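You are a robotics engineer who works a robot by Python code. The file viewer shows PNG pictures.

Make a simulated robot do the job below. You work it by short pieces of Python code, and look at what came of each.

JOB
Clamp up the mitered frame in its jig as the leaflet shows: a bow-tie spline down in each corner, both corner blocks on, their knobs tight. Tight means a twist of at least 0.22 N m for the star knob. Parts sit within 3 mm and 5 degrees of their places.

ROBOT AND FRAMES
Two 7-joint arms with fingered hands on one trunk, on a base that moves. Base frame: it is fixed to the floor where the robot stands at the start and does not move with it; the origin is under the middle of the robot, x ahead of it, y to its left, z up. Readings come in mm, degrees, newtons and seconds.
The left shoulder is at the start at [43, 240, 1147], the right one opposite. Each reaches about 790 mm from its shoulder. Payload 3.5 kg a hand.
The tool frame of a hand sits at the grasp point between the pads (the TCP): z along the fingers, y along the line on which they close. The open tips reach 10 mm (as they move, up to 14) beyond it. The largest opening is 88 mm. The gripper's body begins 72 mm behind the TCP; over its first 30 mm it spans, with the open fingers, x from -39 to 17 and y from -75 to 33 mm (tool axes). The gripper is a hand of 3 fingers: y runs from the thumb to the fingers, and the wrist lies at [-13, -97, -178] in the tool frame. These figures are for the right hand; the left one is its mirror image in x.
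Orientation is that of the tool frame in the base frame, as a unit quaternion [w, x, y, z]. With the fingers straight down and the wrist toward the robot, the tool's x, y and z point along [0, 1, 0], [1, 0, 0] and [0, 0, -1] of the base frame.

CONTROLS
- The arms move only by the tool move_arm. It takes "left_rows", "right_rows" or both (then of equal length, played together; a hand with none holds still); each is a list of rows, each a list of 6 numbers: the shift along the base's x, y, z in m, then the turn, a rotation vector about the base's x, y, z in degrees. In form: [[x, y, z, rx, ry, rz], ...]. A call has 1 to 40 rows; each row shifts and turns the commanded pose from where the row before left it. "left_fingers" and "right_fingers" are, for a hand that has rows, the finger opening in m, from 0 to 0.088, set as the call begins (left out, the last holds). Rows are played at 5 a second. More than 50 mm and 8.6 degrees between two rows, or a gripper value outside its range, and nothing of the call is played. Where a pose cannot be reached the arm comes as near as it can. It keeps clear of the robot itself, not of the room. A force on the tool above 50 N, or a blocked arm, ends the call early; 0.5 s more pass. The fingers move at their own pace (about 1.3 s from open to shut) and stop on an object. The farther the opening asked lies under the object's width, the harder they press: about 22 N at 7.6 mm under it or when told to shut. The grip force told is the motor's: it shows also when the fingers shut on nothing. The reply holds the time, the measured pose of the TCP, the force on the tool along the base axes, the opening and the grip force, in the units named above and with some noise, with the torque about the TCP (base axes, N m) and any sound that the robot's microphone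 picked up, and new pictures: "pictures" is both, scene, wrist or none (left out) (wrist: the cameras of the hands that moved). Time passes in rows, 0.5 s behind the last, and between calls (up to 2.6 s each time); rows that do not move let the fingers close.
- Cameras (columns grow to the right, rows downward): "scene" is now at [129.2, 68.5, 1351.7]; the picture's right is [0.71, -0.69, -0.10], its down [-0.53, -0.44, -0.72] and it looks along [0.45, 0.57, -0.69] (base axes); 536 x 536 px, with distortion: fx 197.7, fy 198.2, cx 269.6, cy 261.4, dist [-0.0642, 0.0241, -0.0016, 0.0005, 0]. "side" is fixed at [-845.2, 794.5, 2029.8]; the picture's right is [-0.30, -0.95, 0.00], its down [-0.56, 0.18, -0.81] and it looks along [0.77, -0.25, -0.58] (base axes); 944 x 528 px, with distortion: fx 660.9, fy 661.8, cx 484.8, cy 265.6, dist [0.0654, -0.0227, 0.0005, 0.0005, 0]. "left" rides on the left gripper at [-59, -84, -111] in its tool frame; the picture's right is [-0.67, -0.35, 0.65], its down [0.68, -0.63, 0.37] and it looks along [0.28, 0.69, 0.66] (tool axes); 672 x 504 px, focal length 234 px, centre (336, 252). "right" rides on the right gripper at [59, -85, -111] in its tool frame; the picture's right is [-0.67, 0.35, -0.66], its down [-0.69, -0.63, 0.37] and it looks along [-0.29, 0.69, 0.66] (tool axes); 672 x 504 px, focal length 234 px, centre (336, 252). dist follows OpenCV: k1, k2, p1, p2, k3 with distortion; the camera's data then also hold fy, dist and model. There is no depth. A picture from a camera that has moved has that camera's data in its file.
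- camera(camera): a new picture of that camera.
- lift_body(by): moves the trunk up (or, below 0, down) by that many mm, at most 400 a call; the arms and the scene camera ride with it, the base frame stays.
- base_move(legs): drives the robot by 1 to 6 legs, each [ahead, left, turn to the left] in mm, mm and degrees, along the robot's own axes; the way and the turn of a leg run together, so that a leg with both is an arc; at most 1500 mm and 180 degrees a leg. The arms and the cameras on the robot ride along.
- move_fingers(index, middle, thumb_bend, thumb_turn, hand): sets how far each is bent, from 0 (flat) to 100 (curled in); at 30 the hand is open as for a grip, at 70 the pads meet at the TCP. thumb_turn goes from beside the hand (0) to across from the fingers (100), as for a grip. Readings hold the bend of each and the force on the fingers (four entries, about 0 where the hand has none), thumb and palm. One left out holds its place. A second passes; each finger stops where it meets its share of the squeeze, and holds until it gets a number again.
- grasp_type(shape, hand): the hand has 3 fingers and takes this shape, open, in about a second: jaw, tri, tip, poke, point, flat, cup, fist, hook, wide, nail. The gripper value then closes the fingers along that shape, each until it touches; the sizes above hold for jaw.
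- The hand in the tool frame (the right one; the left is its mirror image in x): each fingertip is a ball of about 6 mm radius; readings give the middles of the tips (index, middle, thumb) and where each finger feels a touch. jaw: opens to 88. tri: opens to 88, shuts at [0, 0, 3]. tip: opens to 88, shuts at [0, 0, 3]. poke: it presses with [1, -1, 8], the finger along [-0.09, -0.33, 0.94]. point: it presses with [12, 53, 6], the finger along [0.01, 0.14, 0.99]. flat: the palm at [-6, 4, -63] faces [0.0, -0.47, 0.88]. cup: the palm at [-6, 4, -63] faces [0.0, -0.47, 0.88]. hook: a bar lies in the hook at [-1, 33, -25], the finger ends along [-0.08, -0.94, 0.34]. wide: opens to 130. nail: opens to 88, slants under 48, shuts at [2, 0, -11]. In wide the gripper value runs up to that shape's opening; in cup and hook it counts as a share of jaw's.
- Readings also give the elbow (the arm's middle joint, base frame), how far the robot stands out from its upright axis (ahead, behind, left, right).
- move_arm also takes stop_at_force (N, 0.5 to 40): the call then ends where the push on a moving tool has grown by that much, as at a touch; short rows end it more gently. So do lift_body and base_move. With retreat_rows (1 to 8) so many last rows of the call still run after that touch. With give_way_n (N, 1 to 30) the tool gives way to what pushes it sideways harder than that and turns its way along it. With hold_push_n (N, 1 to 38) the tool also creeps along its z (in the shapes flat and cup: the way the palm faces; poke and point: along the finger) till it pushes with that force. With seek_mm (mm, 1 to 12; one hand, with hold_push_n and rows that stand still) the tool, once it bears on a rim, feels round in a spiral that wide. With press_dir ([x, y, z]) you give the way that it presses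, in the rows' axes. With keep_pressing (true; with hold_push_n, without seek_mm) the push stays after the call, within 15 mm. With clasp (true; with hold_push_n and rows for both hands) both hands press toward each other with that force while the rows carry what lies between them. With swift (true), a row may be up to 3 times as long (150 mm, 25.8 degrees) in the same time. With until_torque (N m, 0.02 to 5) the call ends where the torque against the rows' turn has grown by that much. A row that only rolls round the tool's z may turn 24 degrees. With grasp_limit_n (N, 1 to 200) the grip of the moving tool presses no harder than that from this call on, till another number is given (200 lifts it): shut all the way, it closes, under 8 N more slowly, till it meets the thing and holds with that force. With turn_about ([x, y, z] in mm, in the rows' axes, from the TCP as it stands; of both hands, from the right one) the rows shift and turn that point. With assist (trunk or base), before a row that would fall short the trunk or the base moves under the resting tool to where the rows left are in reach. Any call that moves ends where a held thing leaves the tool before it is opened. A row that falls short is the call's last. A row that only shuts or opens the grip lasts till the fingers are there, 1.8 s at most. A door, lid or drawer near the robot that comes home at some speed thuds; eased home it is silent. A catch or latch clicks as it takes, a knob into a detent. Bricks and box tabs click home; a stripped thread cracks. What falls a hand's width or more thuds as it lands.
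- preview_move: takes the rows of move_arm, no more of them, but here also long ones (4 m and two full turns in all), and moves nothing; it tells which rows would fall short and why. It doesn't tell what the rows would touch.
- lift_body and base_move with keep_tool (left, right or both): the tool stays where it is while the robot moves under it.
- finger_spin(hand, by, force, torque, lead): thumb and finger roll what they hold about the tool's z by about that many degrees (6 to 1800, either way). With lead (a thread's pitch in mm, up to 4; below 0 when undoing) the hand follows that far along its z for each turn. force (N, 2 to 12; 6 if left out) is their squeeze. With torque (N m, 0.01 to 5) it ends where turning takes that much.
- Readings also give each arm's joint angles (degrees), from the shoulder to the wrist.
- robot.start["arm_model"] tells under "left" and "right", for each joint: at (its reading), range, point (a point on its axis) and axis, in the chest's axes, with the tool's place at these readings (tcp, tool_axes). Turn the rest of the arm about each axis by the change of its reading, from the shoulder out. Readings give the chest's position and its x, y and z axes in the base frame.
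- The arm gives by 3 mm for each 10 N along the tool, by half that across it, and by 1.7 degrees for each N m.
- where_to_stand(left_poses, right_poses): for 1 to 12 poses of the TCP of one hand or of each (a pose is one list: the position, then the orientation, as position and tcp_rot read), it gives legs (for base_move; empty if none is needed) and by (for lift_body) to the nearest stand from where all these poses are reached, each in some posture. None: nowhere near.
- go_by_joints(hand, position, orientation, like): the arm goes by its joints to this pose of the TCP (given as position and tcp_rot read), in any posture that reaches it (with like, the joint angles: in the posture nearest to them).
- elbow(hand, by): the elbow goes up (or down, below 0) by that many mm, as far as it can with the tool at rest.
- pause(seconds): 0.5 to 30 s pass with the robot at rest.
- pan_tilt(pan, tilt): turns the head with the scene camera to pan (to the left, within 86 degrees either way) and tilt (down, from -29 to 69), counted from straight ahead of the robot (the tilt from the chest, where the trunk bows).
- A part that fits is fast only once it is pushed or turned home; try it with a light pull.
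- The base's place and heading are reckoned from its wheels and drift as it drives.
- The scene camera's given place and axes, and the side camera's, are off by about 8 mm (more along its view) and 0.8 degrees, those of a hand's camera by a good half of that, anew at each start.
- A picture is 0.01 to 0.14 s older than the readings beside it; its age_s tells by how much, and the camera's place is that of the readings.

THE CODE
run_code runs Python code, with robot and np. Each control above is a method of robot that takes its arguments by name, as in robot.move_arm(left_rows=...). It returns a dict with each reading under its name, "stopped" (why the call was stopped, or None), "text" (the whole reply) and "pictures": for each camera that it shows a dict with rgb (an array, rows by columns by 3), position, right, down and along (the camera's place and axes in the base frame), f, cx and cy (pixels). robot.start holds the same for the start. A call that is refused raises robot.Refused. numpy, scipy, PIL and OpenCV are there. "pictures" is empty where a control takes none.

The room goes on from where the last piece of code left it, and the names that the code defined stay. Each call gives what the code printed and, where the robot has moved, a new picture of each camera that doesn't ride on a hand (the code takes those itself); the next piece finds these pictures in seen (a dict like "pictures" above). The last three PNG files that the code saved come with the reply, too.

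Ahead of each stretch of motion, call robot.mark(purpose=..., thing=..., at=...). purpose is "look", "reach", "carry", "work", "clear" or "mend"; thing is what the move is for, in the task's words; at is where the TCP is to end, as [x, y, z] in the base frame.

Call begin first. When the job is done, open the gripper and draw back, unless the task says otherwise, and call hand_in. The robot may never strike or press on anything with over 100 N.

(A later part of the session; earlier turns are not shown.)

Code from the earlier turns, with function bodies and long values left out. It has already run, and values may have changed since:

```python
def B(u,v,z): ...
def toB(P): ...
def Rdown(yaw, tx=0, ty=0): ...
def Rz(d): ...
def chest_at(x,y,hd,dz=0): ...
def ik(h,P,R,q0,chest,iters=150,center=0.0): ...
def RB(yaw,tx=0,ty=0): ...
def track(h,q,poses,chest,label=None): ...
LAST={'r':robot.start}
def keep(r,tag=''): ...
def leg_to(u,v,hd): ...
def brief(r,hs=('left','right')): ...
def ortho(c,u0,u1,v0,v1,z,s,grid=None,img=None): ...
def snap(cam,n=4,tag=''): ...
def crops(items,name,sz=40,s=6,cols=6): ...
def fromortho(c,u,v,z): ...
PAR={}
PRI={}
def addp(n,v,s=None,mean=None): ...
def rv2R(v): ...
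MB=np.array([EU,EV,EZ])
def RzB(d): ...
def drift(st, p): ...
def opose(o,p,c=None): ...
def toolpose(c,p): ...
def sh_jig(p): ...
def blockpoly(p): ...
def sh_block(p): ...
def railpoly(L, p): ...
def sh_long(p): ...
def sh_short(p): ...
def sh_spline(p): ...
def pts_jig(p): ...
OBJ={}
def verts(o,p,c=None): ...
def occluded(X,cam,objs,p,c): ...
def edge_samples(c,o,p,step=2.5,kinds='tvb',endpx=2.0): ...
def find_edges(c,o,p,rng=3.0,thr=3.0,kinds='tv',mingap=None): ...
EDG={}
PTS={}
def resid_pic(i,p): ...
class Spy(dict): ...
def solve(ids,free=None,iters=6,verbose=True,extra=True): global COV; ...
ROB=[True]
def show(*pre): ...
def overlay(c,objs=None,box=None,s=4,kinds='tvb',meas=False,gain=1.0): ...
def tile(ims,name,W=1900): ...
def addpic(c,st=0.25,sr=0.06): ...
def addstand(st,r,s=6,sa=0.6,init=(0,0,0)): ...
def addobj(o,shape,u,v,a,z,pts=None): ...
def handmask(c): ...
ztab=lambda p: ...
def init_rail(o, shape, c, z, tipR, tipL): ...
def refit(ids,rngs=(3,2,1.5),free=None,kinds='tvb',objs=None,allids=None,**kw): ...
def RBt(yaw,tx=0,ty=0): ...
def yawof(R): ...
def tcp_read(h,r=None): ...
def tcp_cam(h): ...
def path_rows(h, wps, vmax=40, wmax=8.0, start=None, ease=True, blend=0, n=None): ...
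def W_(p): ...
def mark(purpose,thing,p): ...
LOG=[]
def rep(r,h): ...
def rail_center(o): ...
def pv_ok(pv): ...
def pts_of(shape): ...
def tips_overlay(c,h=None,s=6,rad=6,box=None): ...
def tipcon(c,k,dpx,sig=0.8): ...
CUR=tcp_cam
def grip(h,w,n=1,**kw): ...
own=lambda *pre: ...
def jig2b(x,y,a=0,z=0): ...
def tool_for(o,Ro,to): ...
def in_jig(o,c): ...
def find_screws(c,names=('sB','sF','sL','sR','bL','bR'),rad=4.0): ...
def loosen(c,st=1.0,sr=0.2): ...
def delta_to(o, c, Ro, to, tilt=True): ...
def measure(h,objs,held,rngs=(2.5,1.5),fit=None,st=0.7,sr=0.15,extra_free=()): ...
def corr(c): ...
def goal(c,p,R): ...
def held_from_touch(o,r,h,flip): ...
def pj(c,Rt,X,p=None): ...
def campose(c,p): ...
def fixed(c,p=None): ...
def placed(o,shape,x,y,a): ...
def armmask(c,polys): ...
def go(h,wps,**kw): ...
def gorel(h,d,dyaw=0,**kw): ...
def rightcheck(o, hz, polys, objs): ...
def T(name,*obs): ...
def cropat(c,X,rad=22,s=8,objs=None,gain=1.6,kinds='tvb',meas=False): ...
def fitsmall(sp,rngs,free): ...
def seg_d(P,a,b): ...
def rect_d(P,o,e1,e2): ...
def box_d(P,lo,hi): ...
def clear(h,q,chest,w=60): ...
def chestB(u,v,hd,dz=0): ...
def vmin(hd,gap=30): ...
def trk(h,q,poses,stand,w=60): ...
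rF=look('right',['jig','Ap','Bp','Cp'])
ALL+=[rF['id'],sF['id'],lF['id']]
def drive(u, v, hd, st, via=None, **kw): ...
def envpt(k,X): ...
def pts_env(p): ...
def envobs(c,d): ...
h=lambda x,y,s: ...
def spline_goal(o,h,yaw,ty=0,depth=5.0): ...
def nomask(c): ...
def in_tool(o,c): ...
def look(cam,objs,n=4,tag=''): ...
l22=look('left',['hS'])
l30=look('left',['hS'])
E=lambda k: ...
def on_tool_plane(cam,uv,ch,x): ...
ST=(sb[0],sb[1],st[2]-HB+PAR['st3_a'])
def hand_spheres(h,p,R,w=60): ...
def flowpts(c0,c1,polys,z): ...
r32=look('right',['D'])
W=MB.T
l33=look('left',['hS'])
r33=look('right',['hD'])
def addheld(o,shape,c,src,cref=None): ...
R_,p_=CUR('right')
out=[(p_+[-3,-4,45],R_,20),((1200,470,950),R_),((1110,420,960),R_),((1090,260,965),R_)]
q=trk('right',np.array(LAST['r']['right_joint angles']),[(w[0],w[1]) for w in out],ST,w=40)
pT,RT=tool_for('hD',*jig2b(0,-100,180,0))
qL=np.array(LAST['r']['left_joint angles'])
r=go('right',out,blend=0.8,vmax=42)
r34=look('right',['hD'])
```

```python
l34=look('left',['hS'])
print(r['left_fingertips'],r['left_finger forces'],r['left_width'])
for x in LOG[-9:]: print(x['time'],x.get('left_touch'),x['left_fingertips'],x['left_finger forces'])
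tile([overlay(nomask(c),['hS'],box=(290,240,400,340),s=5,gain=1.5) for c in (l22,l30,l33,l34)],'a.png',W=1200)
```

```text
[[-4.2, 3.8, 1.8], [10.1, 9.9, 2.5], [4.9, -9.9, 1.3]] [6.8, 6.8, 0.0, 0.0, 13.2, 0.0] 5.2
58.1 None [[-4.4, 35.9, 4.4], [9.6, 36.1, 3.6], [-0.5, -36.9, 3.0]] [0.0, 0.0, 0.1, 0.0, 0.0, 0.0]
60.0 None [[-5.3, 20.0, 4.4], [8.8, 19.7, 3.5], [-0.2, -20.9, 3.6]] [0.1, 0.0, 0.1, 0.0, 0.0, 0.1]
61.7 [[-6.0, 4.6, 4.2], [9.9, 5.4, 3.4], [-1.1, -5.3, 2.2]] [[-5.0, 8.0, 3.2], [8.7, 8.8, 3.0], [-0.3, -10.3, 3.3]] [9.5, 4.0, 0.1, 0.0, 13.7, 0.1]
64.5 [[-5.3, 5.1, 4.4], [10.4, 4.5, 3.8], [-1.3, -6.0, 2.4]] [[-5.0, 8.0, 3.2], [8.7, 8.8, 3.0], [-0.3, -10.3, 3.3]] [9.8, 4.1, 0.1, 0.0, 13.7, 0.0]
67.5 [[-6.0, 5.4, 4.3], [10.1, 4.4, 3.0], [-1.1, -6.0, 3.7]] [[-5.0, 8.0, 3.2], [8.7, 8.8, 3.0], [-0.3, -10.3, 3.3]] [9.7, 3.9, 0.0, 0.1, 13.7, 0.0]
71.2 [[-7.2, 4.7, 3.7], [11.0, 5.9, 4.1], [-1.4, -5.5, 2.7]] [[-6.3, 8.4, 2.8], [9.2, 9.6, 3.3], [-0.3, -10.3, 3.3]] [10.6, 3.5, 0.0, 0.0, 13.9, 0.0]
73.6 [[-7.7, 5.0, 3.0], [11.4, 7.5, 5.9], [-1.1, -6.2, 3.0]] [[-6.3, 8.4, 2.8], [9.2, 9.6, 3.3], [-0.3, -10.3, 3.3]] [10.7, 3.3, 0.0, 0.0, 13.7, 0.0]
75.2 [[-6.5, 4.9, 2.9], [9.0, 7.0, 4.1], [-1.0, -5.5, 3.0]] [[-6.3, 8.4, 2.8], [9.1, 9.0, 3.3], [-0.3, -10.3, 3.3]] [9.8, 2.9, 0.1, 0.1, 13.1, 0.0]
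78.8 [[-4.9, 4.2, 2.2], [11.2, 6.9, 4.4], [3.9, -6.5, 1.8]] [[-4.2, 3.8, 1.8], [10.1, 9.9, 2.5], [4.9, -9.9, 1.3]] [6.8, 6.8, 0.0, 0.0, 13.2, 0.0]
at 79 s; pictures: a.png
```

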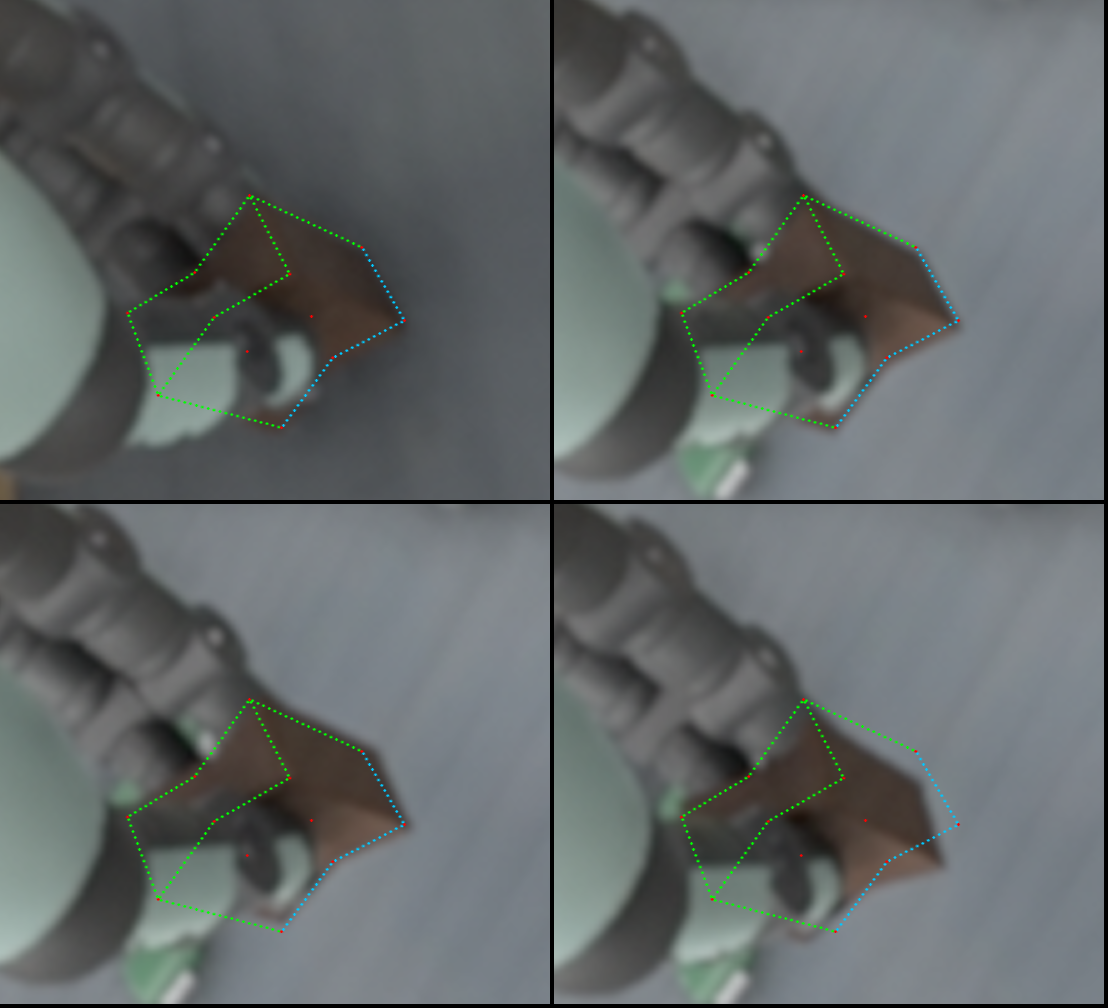

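```python
print(CUR('left')[1],LAST['r']['left_bend'],[x['left_bend'] for x in LOG[-7:]])
mark('carry','bow-tie spline',(612,50,975))
r=go('left',[((612,50,975),None)],vmax=35)
print(r['left_fingertips'],r['left_finger forces'],r['left_width'],r['left_bend'])
l35=look('left',['hS'])
tile([overlay(nomask(c),['hS'],box=(290,240,400,340),s=8,gain=1.5) for c in (l34,l35)],'a.png')
```

```text
[ 586.63  -34.1  1002.42] [71.0, 67.0, 67.0, 100.0] [[67.0, 67.0, 67.0, 100.0], [68.0, 67.0, 68.0, 100.0], [68.0, 67.0, 68.0, 100.0], [69.0, 66.0, 67.0, 100.0], [68.0, 66.0, 67.0, 100.0], [68.0, 67.0, 67.0, 100.0], [71.0, 67.0, 67.0, 100.0]]
t 80.1 left p [613.6  48.8 975.1] yaw -23.13 zax [0. 0.] | cam [613.9  49.3 975.6] -23.22 | F [ 0.2  0.  -0.3] T [0.03 0.01 0.02] w 6.1 g 14.4 q [ 56  57 -35 117  98 -86  35] stopped None
  >> left_touch: [[-4.5, 5.3, 2.0], [9.9, 6.9, 2.0], [3.3, -5.8, 2.0]]
  >> right_touch: [[4.8, 18.5, 2.6], [-9.0, 17.3, 2.5], [-0.2, -21.5, 1.9]]
  >> left joints allow a turn about the tool's z of: [90.0, -90.0]
[[-5.3, 4.6, 1.5], [8.4, 8.8, 2.2], [3.2, -8.3, 1.9]] [6.6, 6.1, 0.0, 0.0, 13.1, 0.1] 6.1 [71.0, 68.0, 67.0, 100.0]
at 80 s; pictures: scene, side, a.png
```

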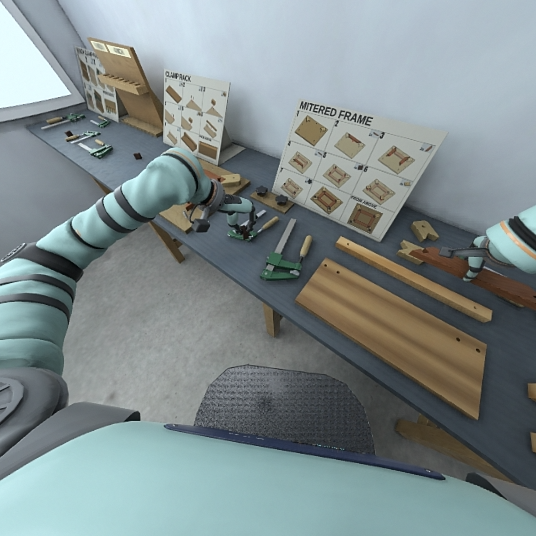

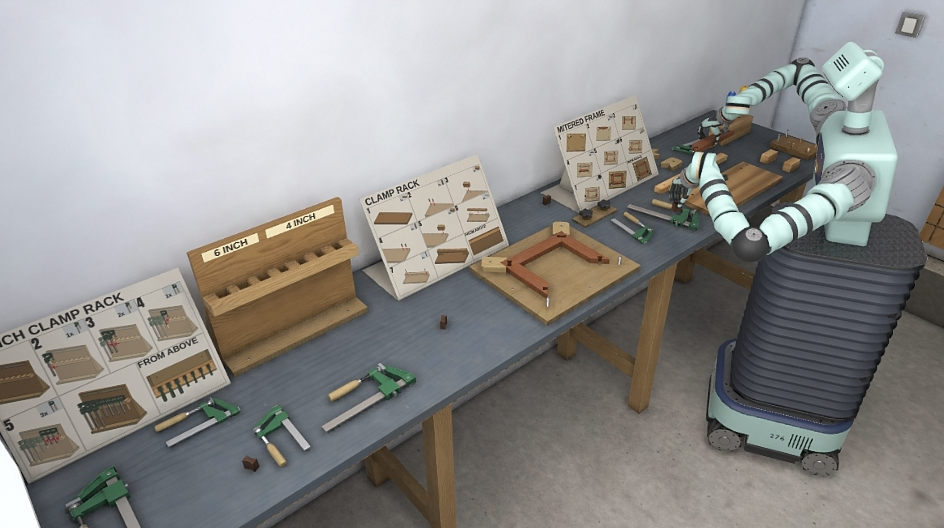

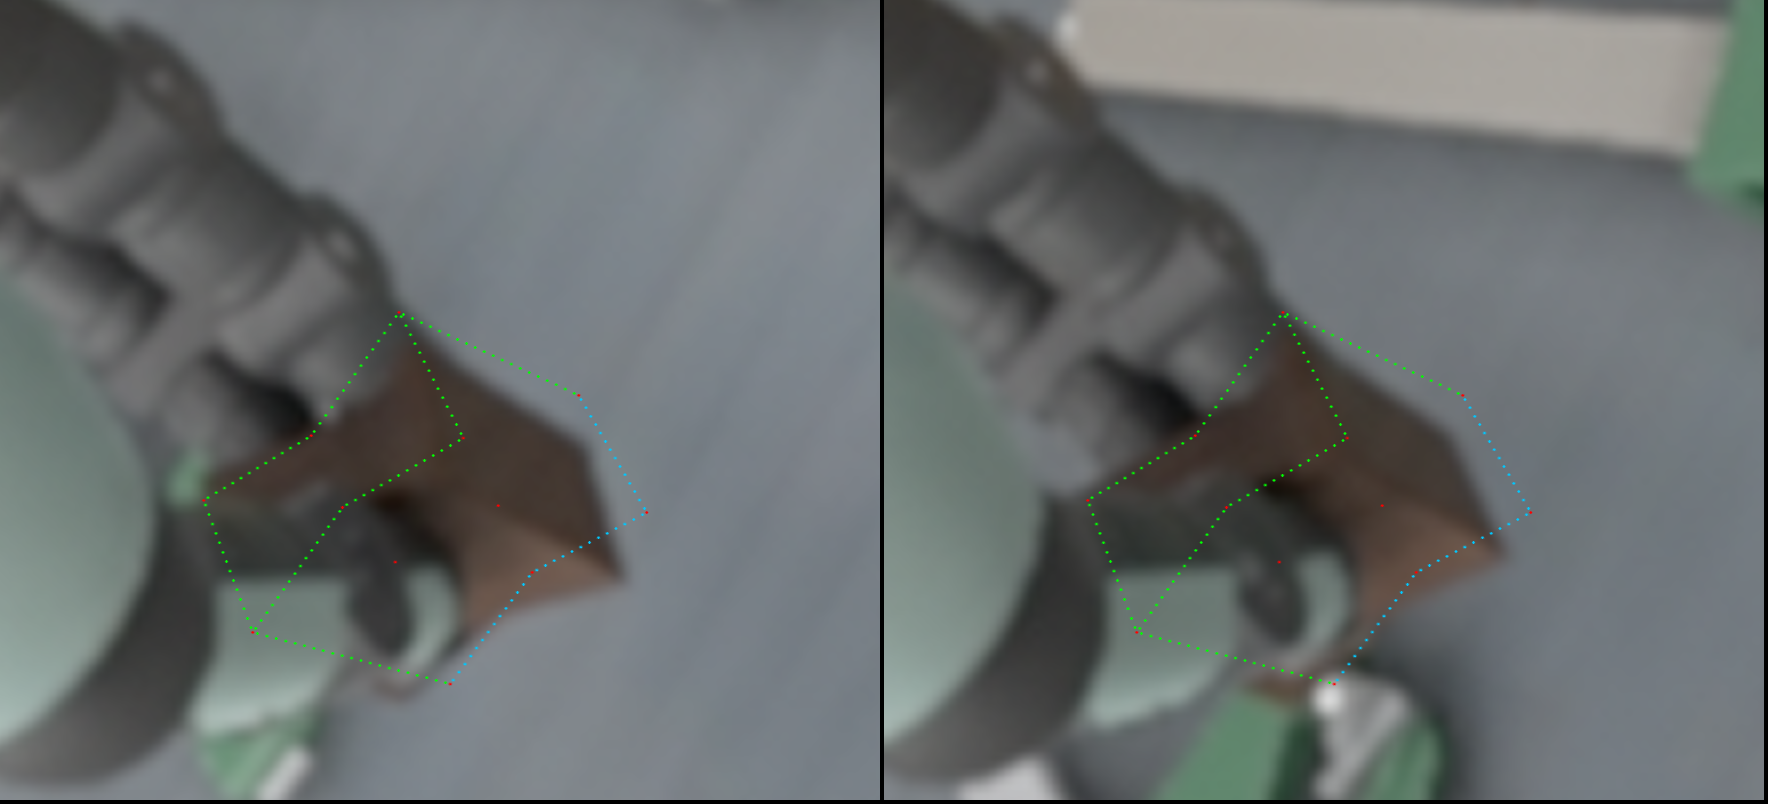

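```python
mark('carry','long rail of the frame',pT)
r=drive(40,-385,0,4,via=[(800,-385,8)])
print(r['left_fingertips'],r['left_finger forces'],r['left_width'],r['left_bend'])
FR=['jig','Ap','Bp','Cp']
s40=look('scene',FR); l40=look('left',FR+['hS']); r40=look('right',FR+['hD'])
tile([overlay(s40,box=(100,130,536,400),s=4)],'a.png'); tile([overlay(l40,box=(0,0,672,504),s=2.5)],'b.png'); tile([overlay(r40,box=(0,0,672,504),s=2.5)],'c.png')
```

```text
legs [[-30.6, 185.1, -22.2], [53.1, 758.8, -8.0]]
t 85.8 stopped None base [38.7, 46.8, 23.5] [  23.26 -399.04]
  >> left_touch: [[-6.8, 7.5, 3.8], [8.7, 4.6, 2.6], [-0.1, -4.7, 3.4]]
  >> right_touch: [[5.0, 18.4, 2.5], [-8.3, 17.6, 2.7], [1.8, -22.8, 1.9]]
[[-6.6, 7.1, 2.2], [9.1, 8.1, 1.9], [-1.4, -9.3, 2.8]] [7.5, 5.8, 0.0, 0.1, 12.9, 0.0] 4.1 [69.0, 69.0, 68.0, 100.0]
at 86 s; pictures: scene, side, a.png, b.png, c.png
```

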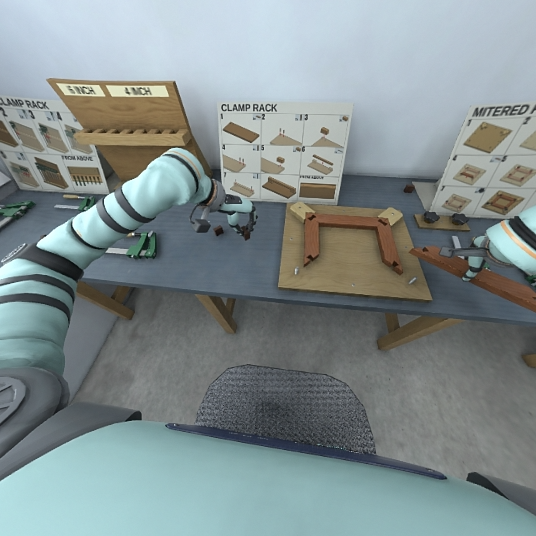

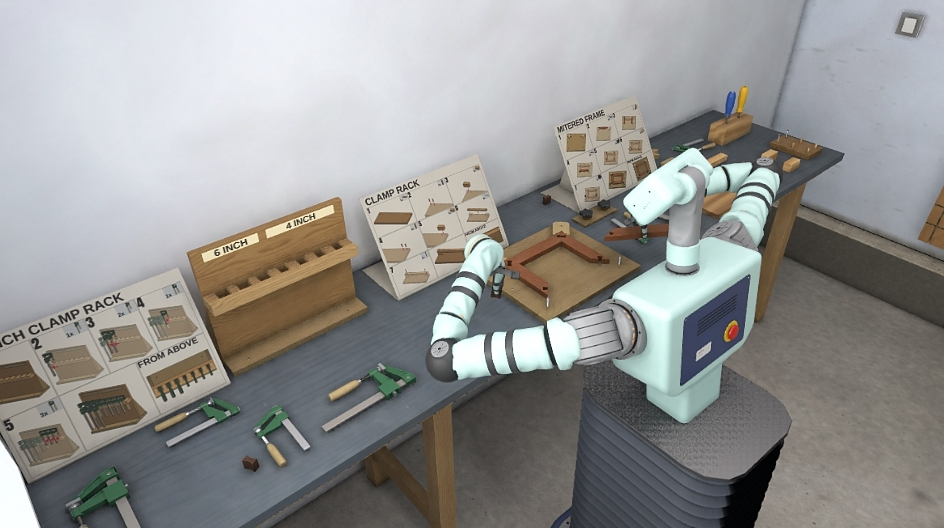

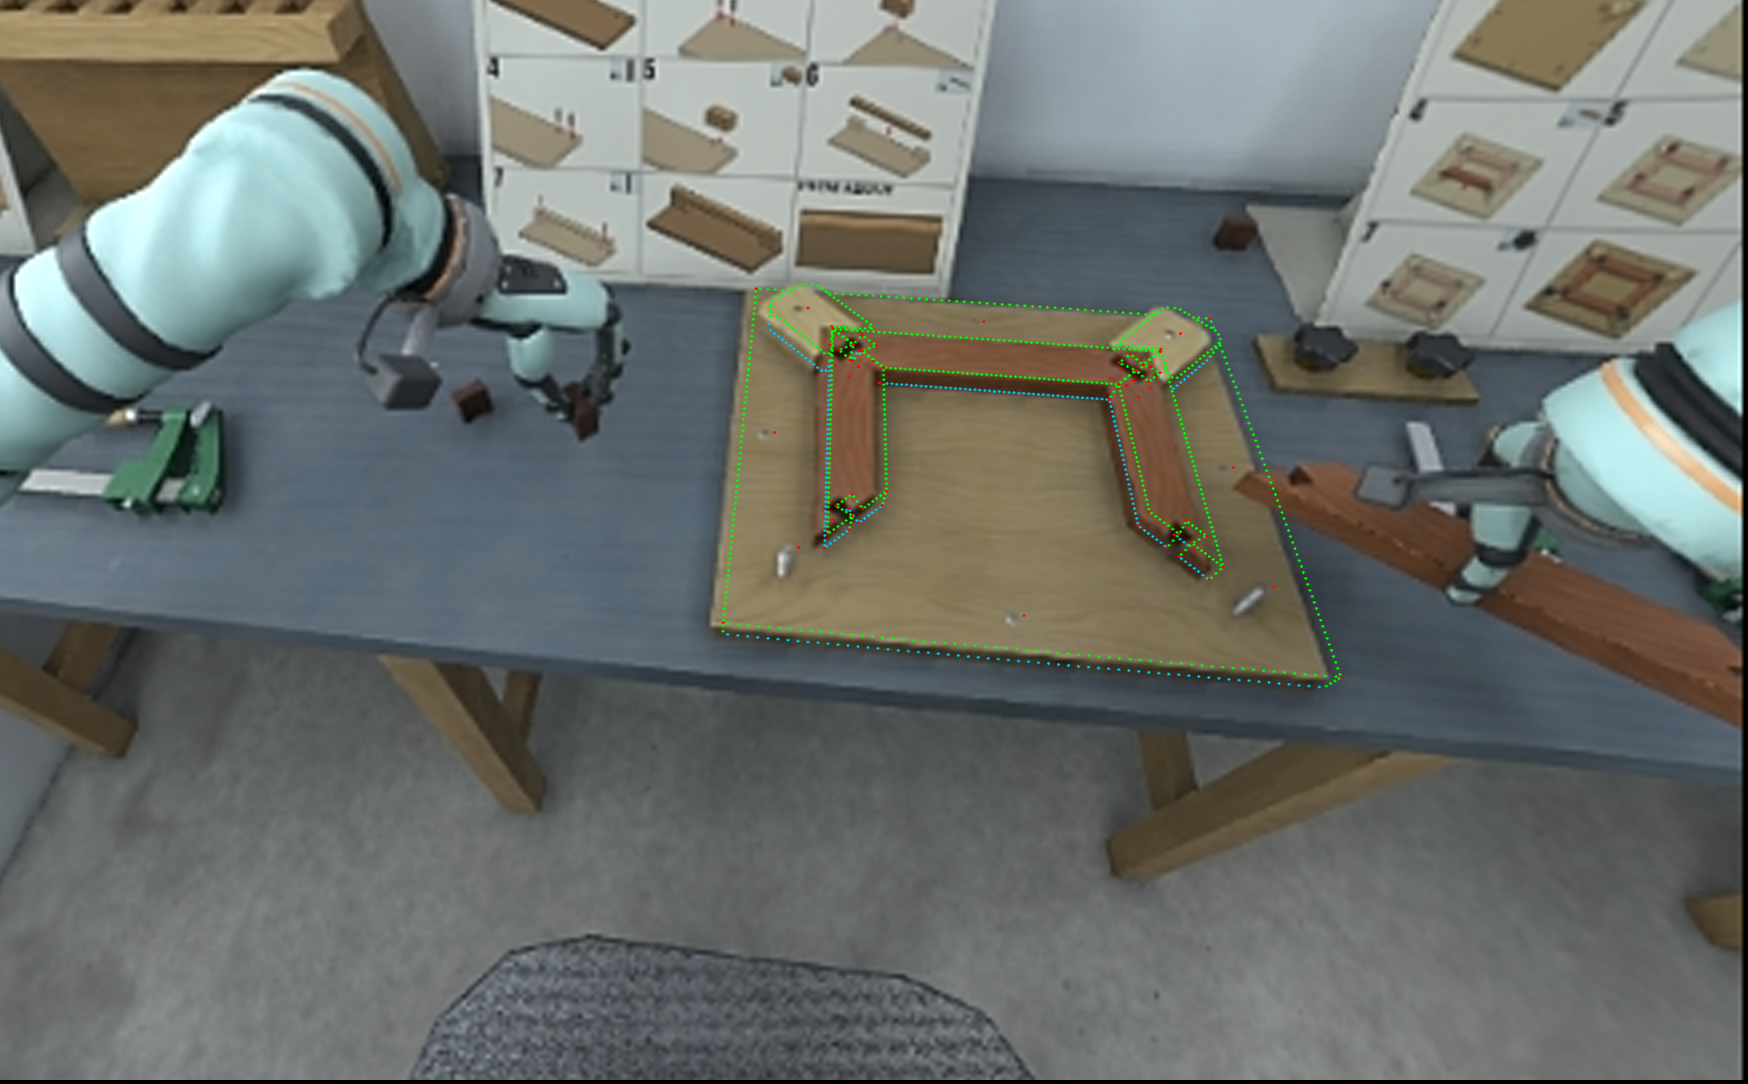

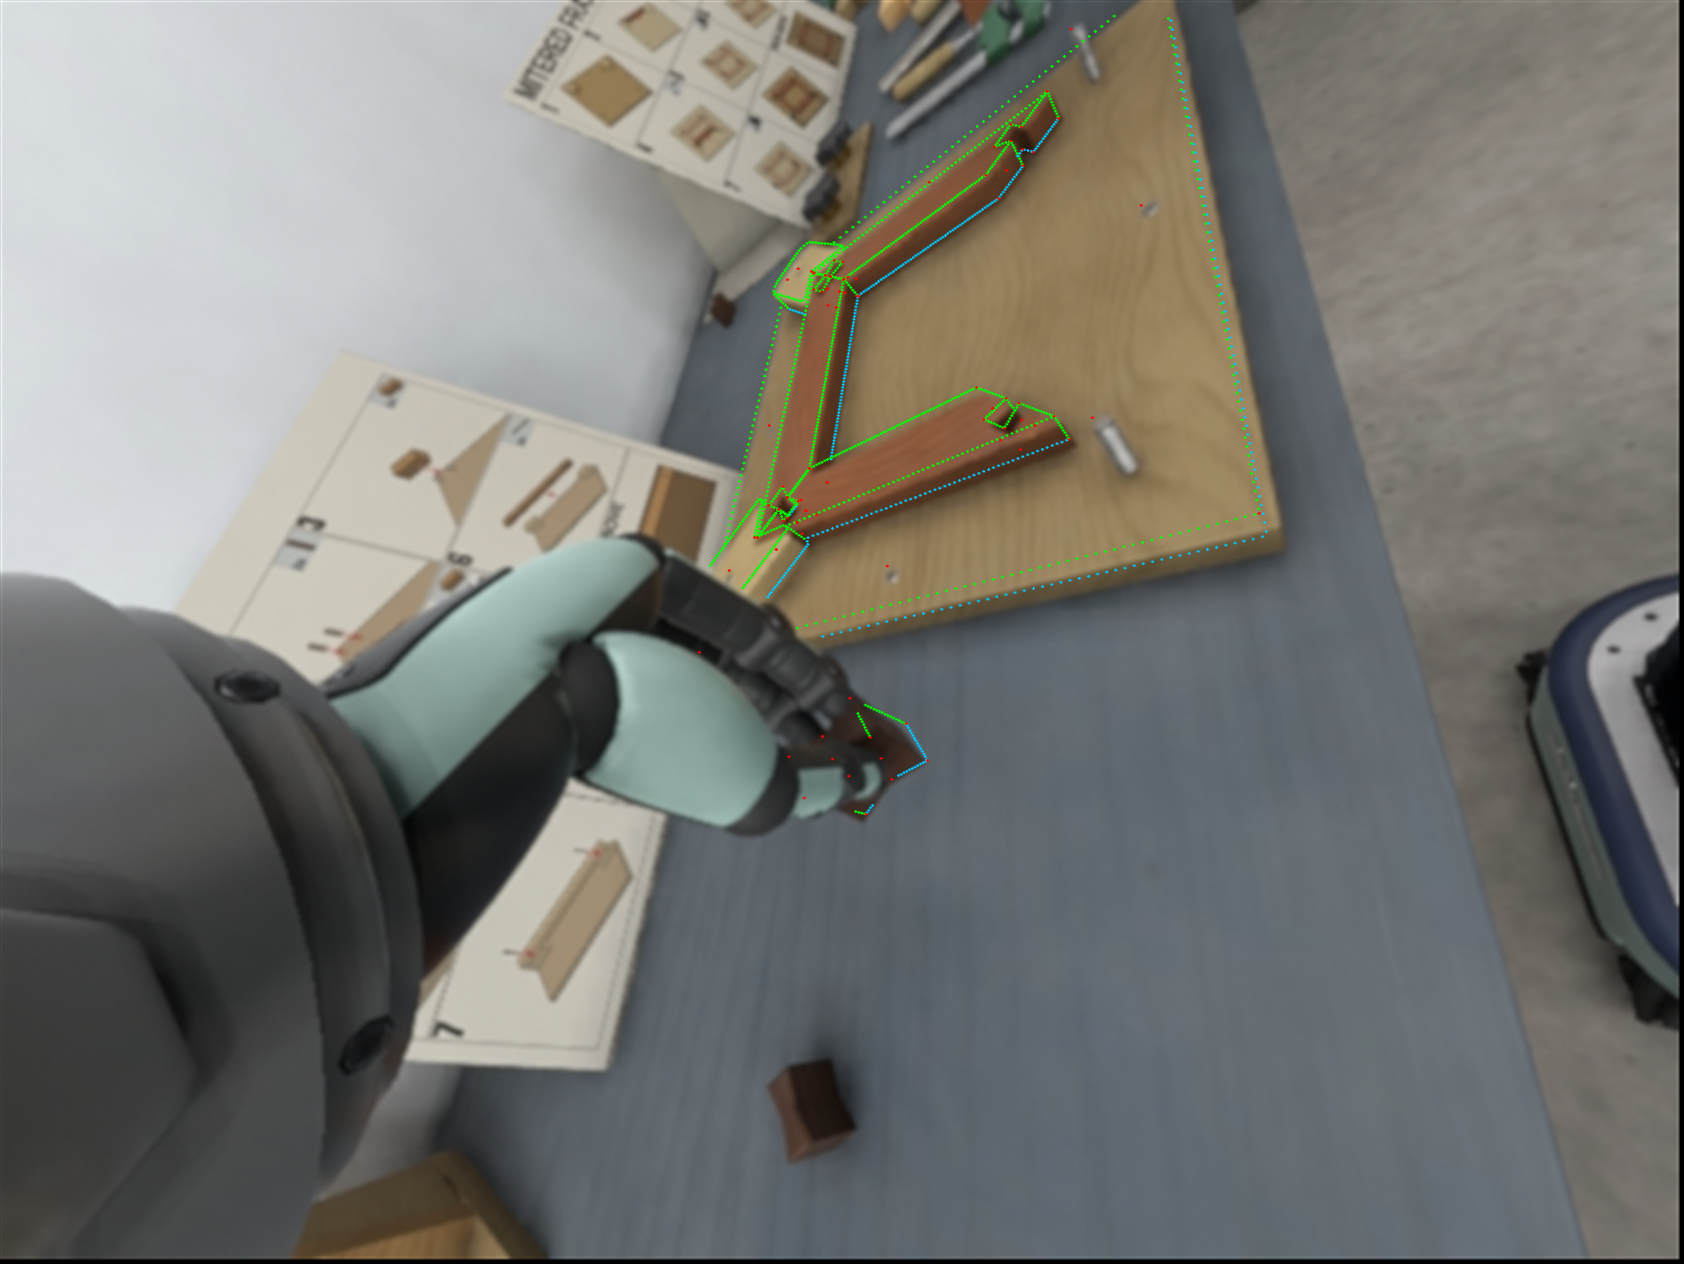

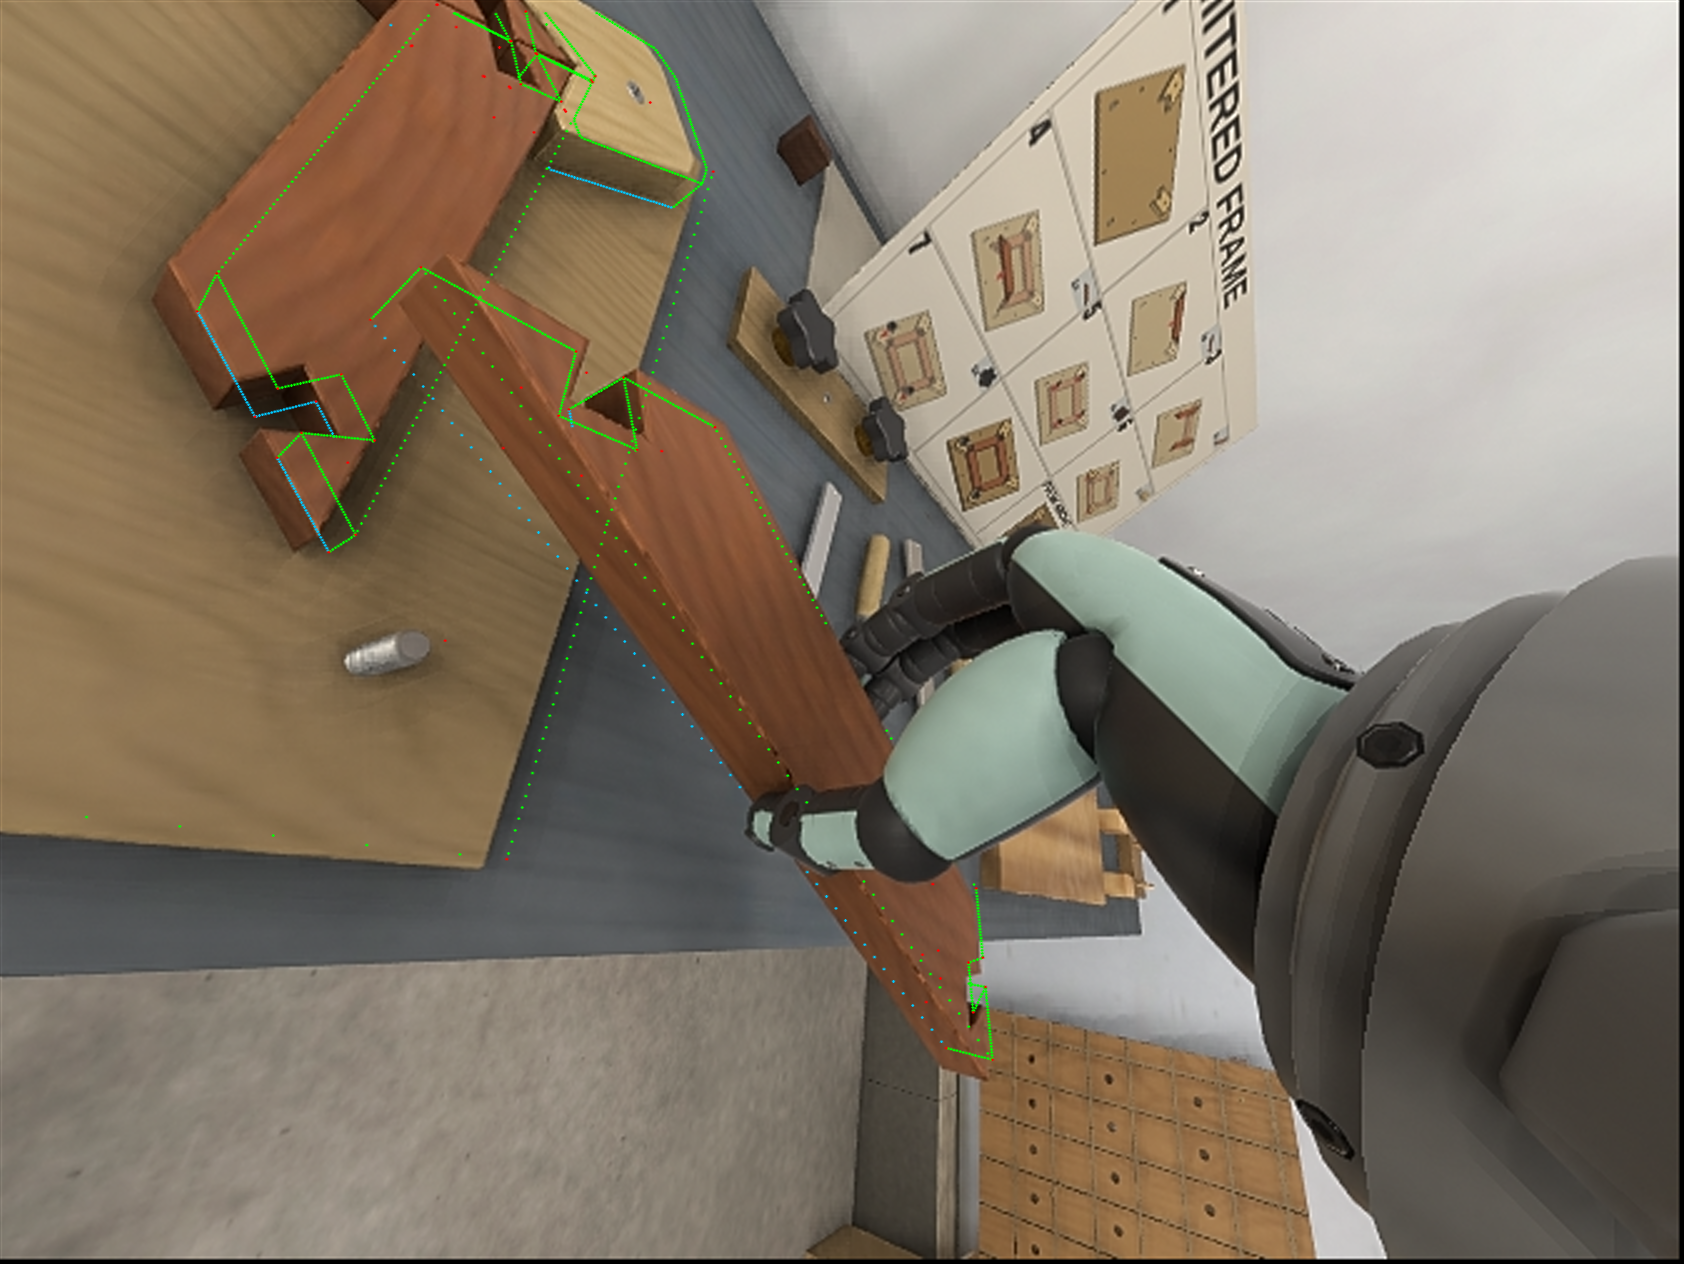

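```python
for c in(s40,l40,r40): loosen(c,0.7,0.12)
PTS[s40['id']]={'jig':{k:np.array(v)/4+[100,130] for k,v in dict(sL=(765,433),sF=(1012,618),sR=(1222,467),sB=(975,321),bL=(798,308),bR=(1169,334)).items()}}
PTS[l40['id']]={'jig':{k:np.array(v)/2.5 for k,v in dict(sL=(892,576),sF=(1149,208)).items()}}
PTS[r40['id']]={'jig':{k:np.array(v)/2.5 for k,v in dict(bR=(635,92),tR=(414,646),cFR=(485,866)).items()},'hD':{k:np.array(v)/2.5 for k,v in dict(v5=(449,256),v0=(721,421),v6=(989,1079),v1=(639,369),v4=(590,340)).items()}}
N4=[s40['id'],l40['id'],r40['id']]
for k in('u','v','z','a','rx','ry'): PRI['hD_'+k]=(PAR['hD_'+k],3)
ROB[0]=False; solve(N4,free=own('st4_','hD_'),extra=False); ROB[0]=True; show('st4','hD')
PTS[r40['id']].pop('hD'); PTS[r40['id']]['jig'].pop('cFR')
armmask(s40,[[(405,243),(430,240),(536,200),(536,320),(410,258)]]); l40['fit']=FR
for i in ALL: PTS.get(i,{}).pop('env',None)
for i in (r34['id'],r33['id']): EDG[i]={}
ALL+=N4
refit(N4,(3,2),free=own('st4_','hD_',*['p%d_'%i for i in N4]),extra=False)
refit(N4,(1.5,),allids=ALL)
show('left','right','scene','st4','hD','j','a','b','t','z','rL','rS','rW','rT','sl',*['p%d_'%i for i in N4])
for o in('Ap','Bp','Cp'): print(o,in_jig(o,rF))
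tile([overlay(r40,box=(0,0,420,450),s=3.5)],'c.png')
```

```text
rms {67: (12, 1.31), 68: (4, 0.71), 69: (16, 0.75)}
st4_u 0.09(0.52)  st4_v 20.12(0.30)  st4_a -0.58(0.05)
hD_u -3.86(0.37)  hD_v -19.17(0.64)  hD_z 16.85(0.52)  hD_a 3.36(0.37)  hD_rx -1.07(0.92)  hD_ry 17.28(0.34)
rms {67: (406, 0.15), 68: (620, 0.2), 69: (671, 0.19)}
rms {0: (337, 0.1), 1: (114, 0.13), 2: (486, 0.18), 8: (302, 0.09), 9: (450, 0.23), 10: (296, 0.11), 11: (633, 0.19), 12: (626, 0.18), 15: (530, 0.17), 17: (435, 0.23), 21: (157, 0.21), 22: (498, 0.14), 23: (273, 0.11), 29: (514, 0.25), 30: (531, 0.14), 31: (206, 0.12), 41: (512, 0.21), 42: (311, 0.15), 43: (712, 0.21), 67: (406, 0.15), 68: (618, 0.18), 69: (670, 0.18)}
left_tx 3.94(0.33)  left_ty -2.33(0.32)  left_tz -9.87(0.68)  left_rx 0.14(0.08)  left_ry 0.31(0.10)  left_rz -0.28(0.05)  left_df -0.95(0.42)  left_dx 0.40(0.39)  left_dy 0.41(0.32)
right_tx -2.64(0.46)  right_ty -0.04(0.48)  right_tz -6.26(1.00)  right_rx 0.57(0.09)  right_ry 0.39(0.13)  right_rz 0.05(0.06)  right_df 0.32(0.48)  right_dx -1.54(0.47)  right_dy -0.05(0.31)
scene_tx -3.65(1.20)  scene_ty -2.46(1.02)  scene_tz -5.24(2.19)  scene_rx -0.19(0.18)  scene_ry 0.07(0.10)  scene_rz 1.04(0.07)  scene_df -0.17(0.71)  scene_dx 0.26(0.50)  scene_dy -0.24(0.67)
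st4_u 0.75(0.80)  st4_v 20.82(0.59)  st4_a -0.64(0.08)
hD_u -3.56(0.49)  hD_v -20.85(0.70)  hD_z 15.85(0.63)  hD_a 3.32(0.15)  hD_rx -1.33(0.22)  hD_ry 17.60(0.14)
jW 390.36(0.26)  jD 329.58(0.26)  jT 16.42(0.13)  jI 24.62(0.10)  jig_u 187.34(0.36)  jig_v 159.48(0.46)  jig_a -0.23(0.06)
aX 130.68(0.12)  aY 100.64(0.14)
bH 19.28(0.09)  bW 52.06(0.10)  bN 20.47(0.19)  bL 53.85(0.16)  bC 7.98(0.24)  bS 27.90(0.17)
tX 150.72(0.29)  tY 119.89(0.29)  tH 28.36(0.76)
zj 877.16(0.50)
rL 260.23(0.23)
rS 200.24(0.19)
rW 39.98(0.05)
rT 17.26(0.07)
slP 28.25(0.06)  slA 9.67(0.13)  slB 15.59(0.18)  slD 13.28(0.06)
p67_tx 0.15(0.62)  p67_ty 0.04(0.59)  p67_tz -0.26(0.60)  p67_rx -0.09(0.07)  p67_ry -0.07(0.08)  p67_rz -0.02(0.08)
p68_tx 0.48(0.54)  p68_ty 0.19(0.57)  p68_tz -0.84(0.46)  p68_rx 0.01(0.06)  p68_ry -0.07(0.05)  p68_rz -0.02(0.08)
p69_tx -0.62(0.57)  p69_ty -0.22(0.57)  p69_tz 0.35(0.43)  p69_rx 0.06(0.07)  p69_ry 0.04(0.09)  p69_rz 0.06(0.09)
Ap pos [  0.49 100.05   0.  ] yaw 0.04 tilt [0. 0.]
Bp pos [129.82   0.01   0.  ] yaw -90.53 tilt [0. 0.]
Cp pos [-130.07   -0.08    0.  ] yaw 89.74 tilt [0. 0.]
at 86 s; pictures: c.png
```

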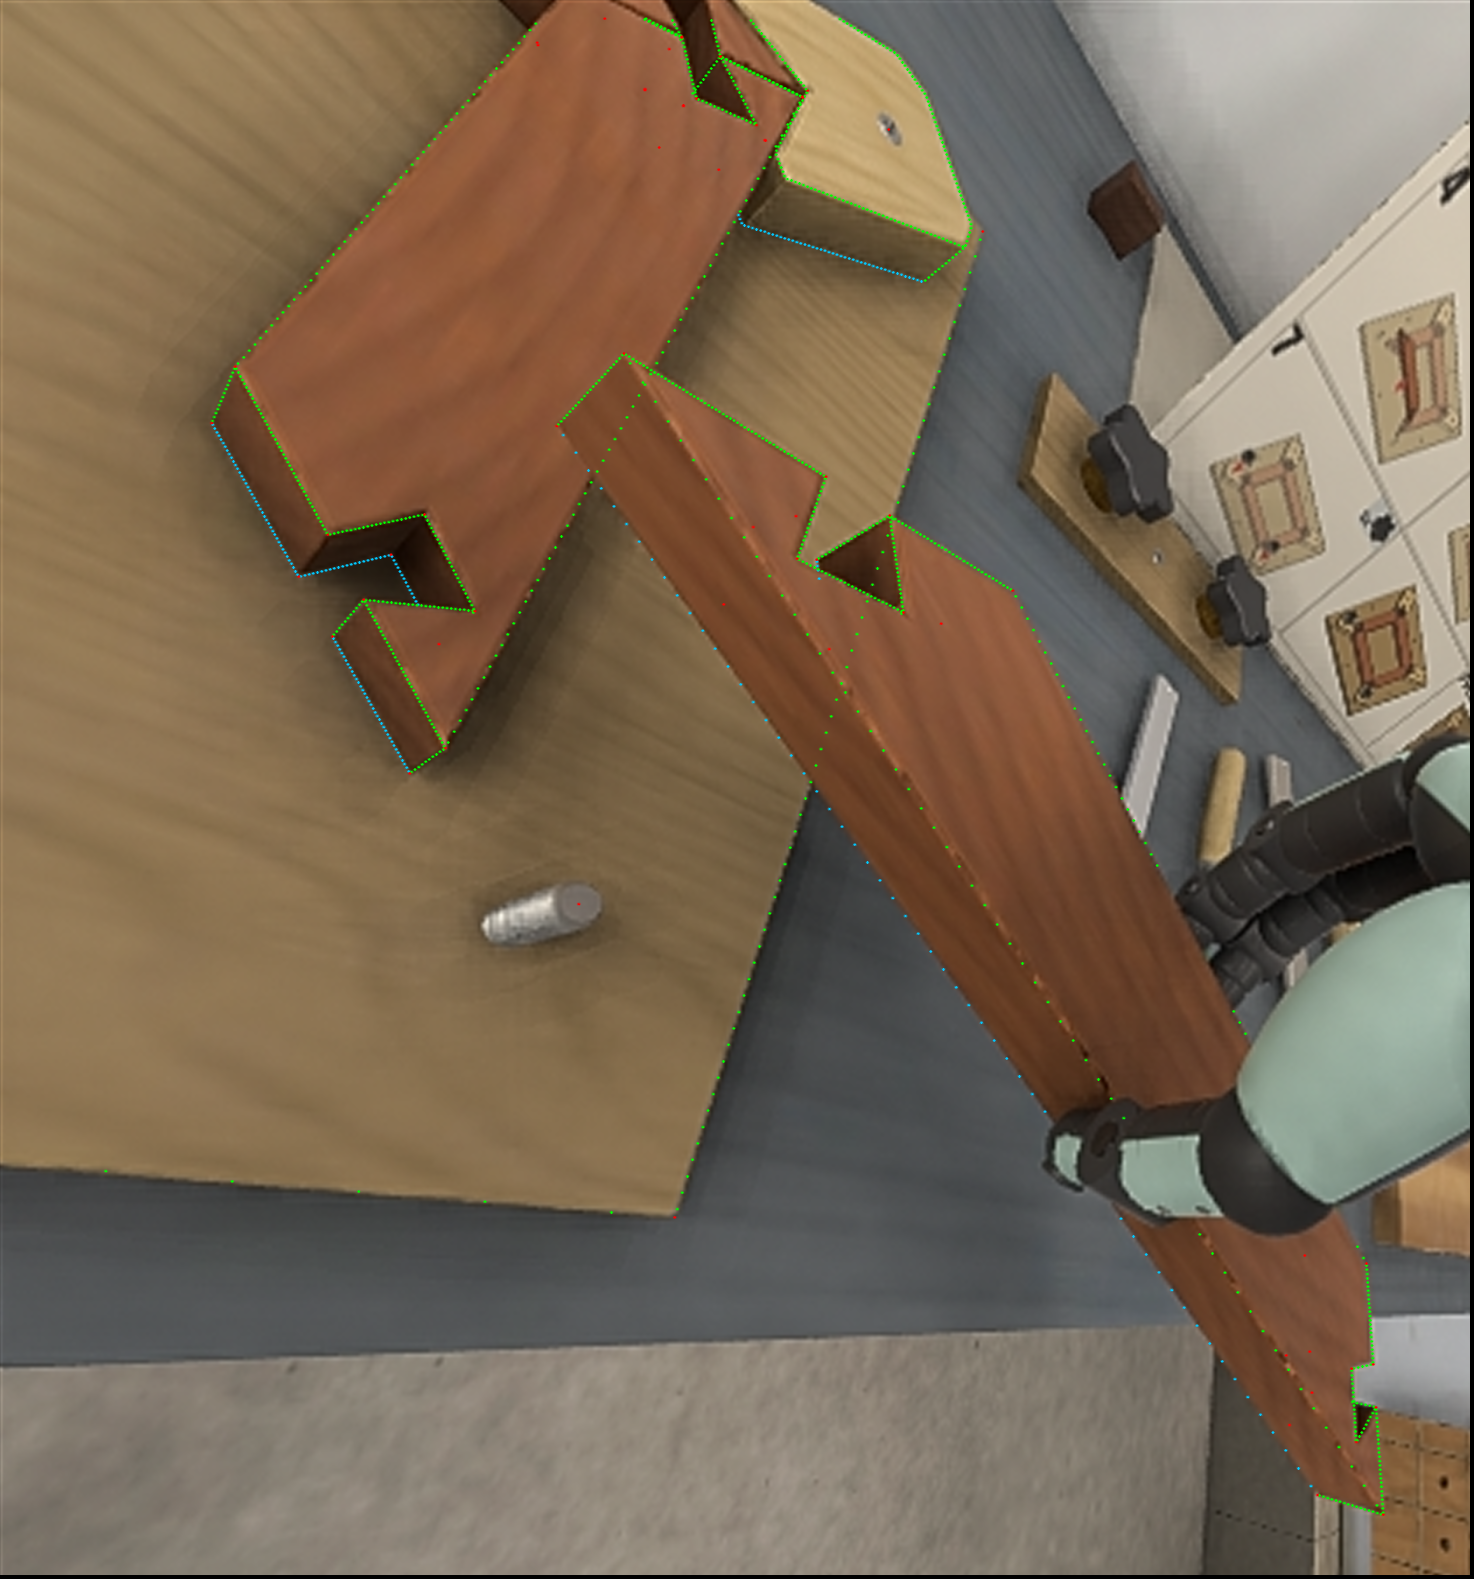

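```python
pT,RT=tool_for('hD',*jig2b(0,-105,180,0)); print(pT,yawof(RT),CUR('right')[1])
way=[((260,70,950),RBt(-10,0,-17)),(pT+[0,0,22],RT,25)]
pv=robot.preview_move(right_rows=path_rows('right',way+[(pT+[0,5,0],RT,10)],blend=1.0)); print(pv['text'])
if pv_ok(pv):
    r=go('right',way,blend=1.0,vmax=40)
    r41=measure('right',FR+['hD'],'hD',rngs=(6,3,2))
    print(r['right_fingertips'],r['right_finger forces'],r['left_fingertips'])
    tile([overlay(r41,box=(0,0,672,504),s=2.5)],'a.png')
```

```text
[177.69  75.2  890.71] 2.887802162549874 [417.26  33.02 964.83]
every row is in reach
right fingertips at the last pose, as now bent (base frame): [[537.0, 106.0, 886.0], [544.0, 94.0, 890.0], [498.0, 83.0, 889.0]]
t 88.2 right p [174.   75.  913.3] yaw 2.94 zax [ 0.3 -0. ] | cam [175.3  74.7 913.1] 2.84 | F [ 0.8 -0.4 -1.1] T [ 0.01  0.01 -0.01] w 30.0 g 22.5 q [  97   54  -96  126 -163  103 -121] stopped None
  >> left_touch: [[-5.8, 6.9, 4.3], [9.5, 5.4, 2.1], [-0.1, -4.6, 3.5]]
  >> right_touch: [[4.9, 17.6, 2.9], [-10.3, 17.9, 3.1], [-0.9, -22.5, 2.2]]
  >> right joints allow a turn about the tool's z of: [320.0, -50.0]
rms {70: (651, 0.72)}
rms {70: (585, 0.37)}
hD_u -3.69(0.20)  hD_v -22.08(0.27)  hD_z 14.65(0.21)  hD_a 3.06(0.18)  hD_rx 1.70(0.29)  hD_ry 15.93(0.14)
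p70_tx -1.42(0.17)  p70_ty -0.97(0.11)  p70_tz 1.61(0.22)  p70_rx -0.02(0.05)  p70_ry -0.18(0.04)  p70_rz 0.03(0.04)
  in jig: pos [  -3.76 -107.7    25.43] yaw 179.83 tilt [-1.8   2.87]
[[5.6, 20.7, 2.5], [-9.9, 21.1, 3.2], [-0.5, -26.4, 1.7]] [12.4, 8.2, 0.1, 0.0, 20.5, 0.0] [[-6.6, 7.1, 2.2], [9.1, 8.1, 1.9], [-0.1, -9.4, 3.1]]
at 88 s; pictures: scene, side, a.png
```

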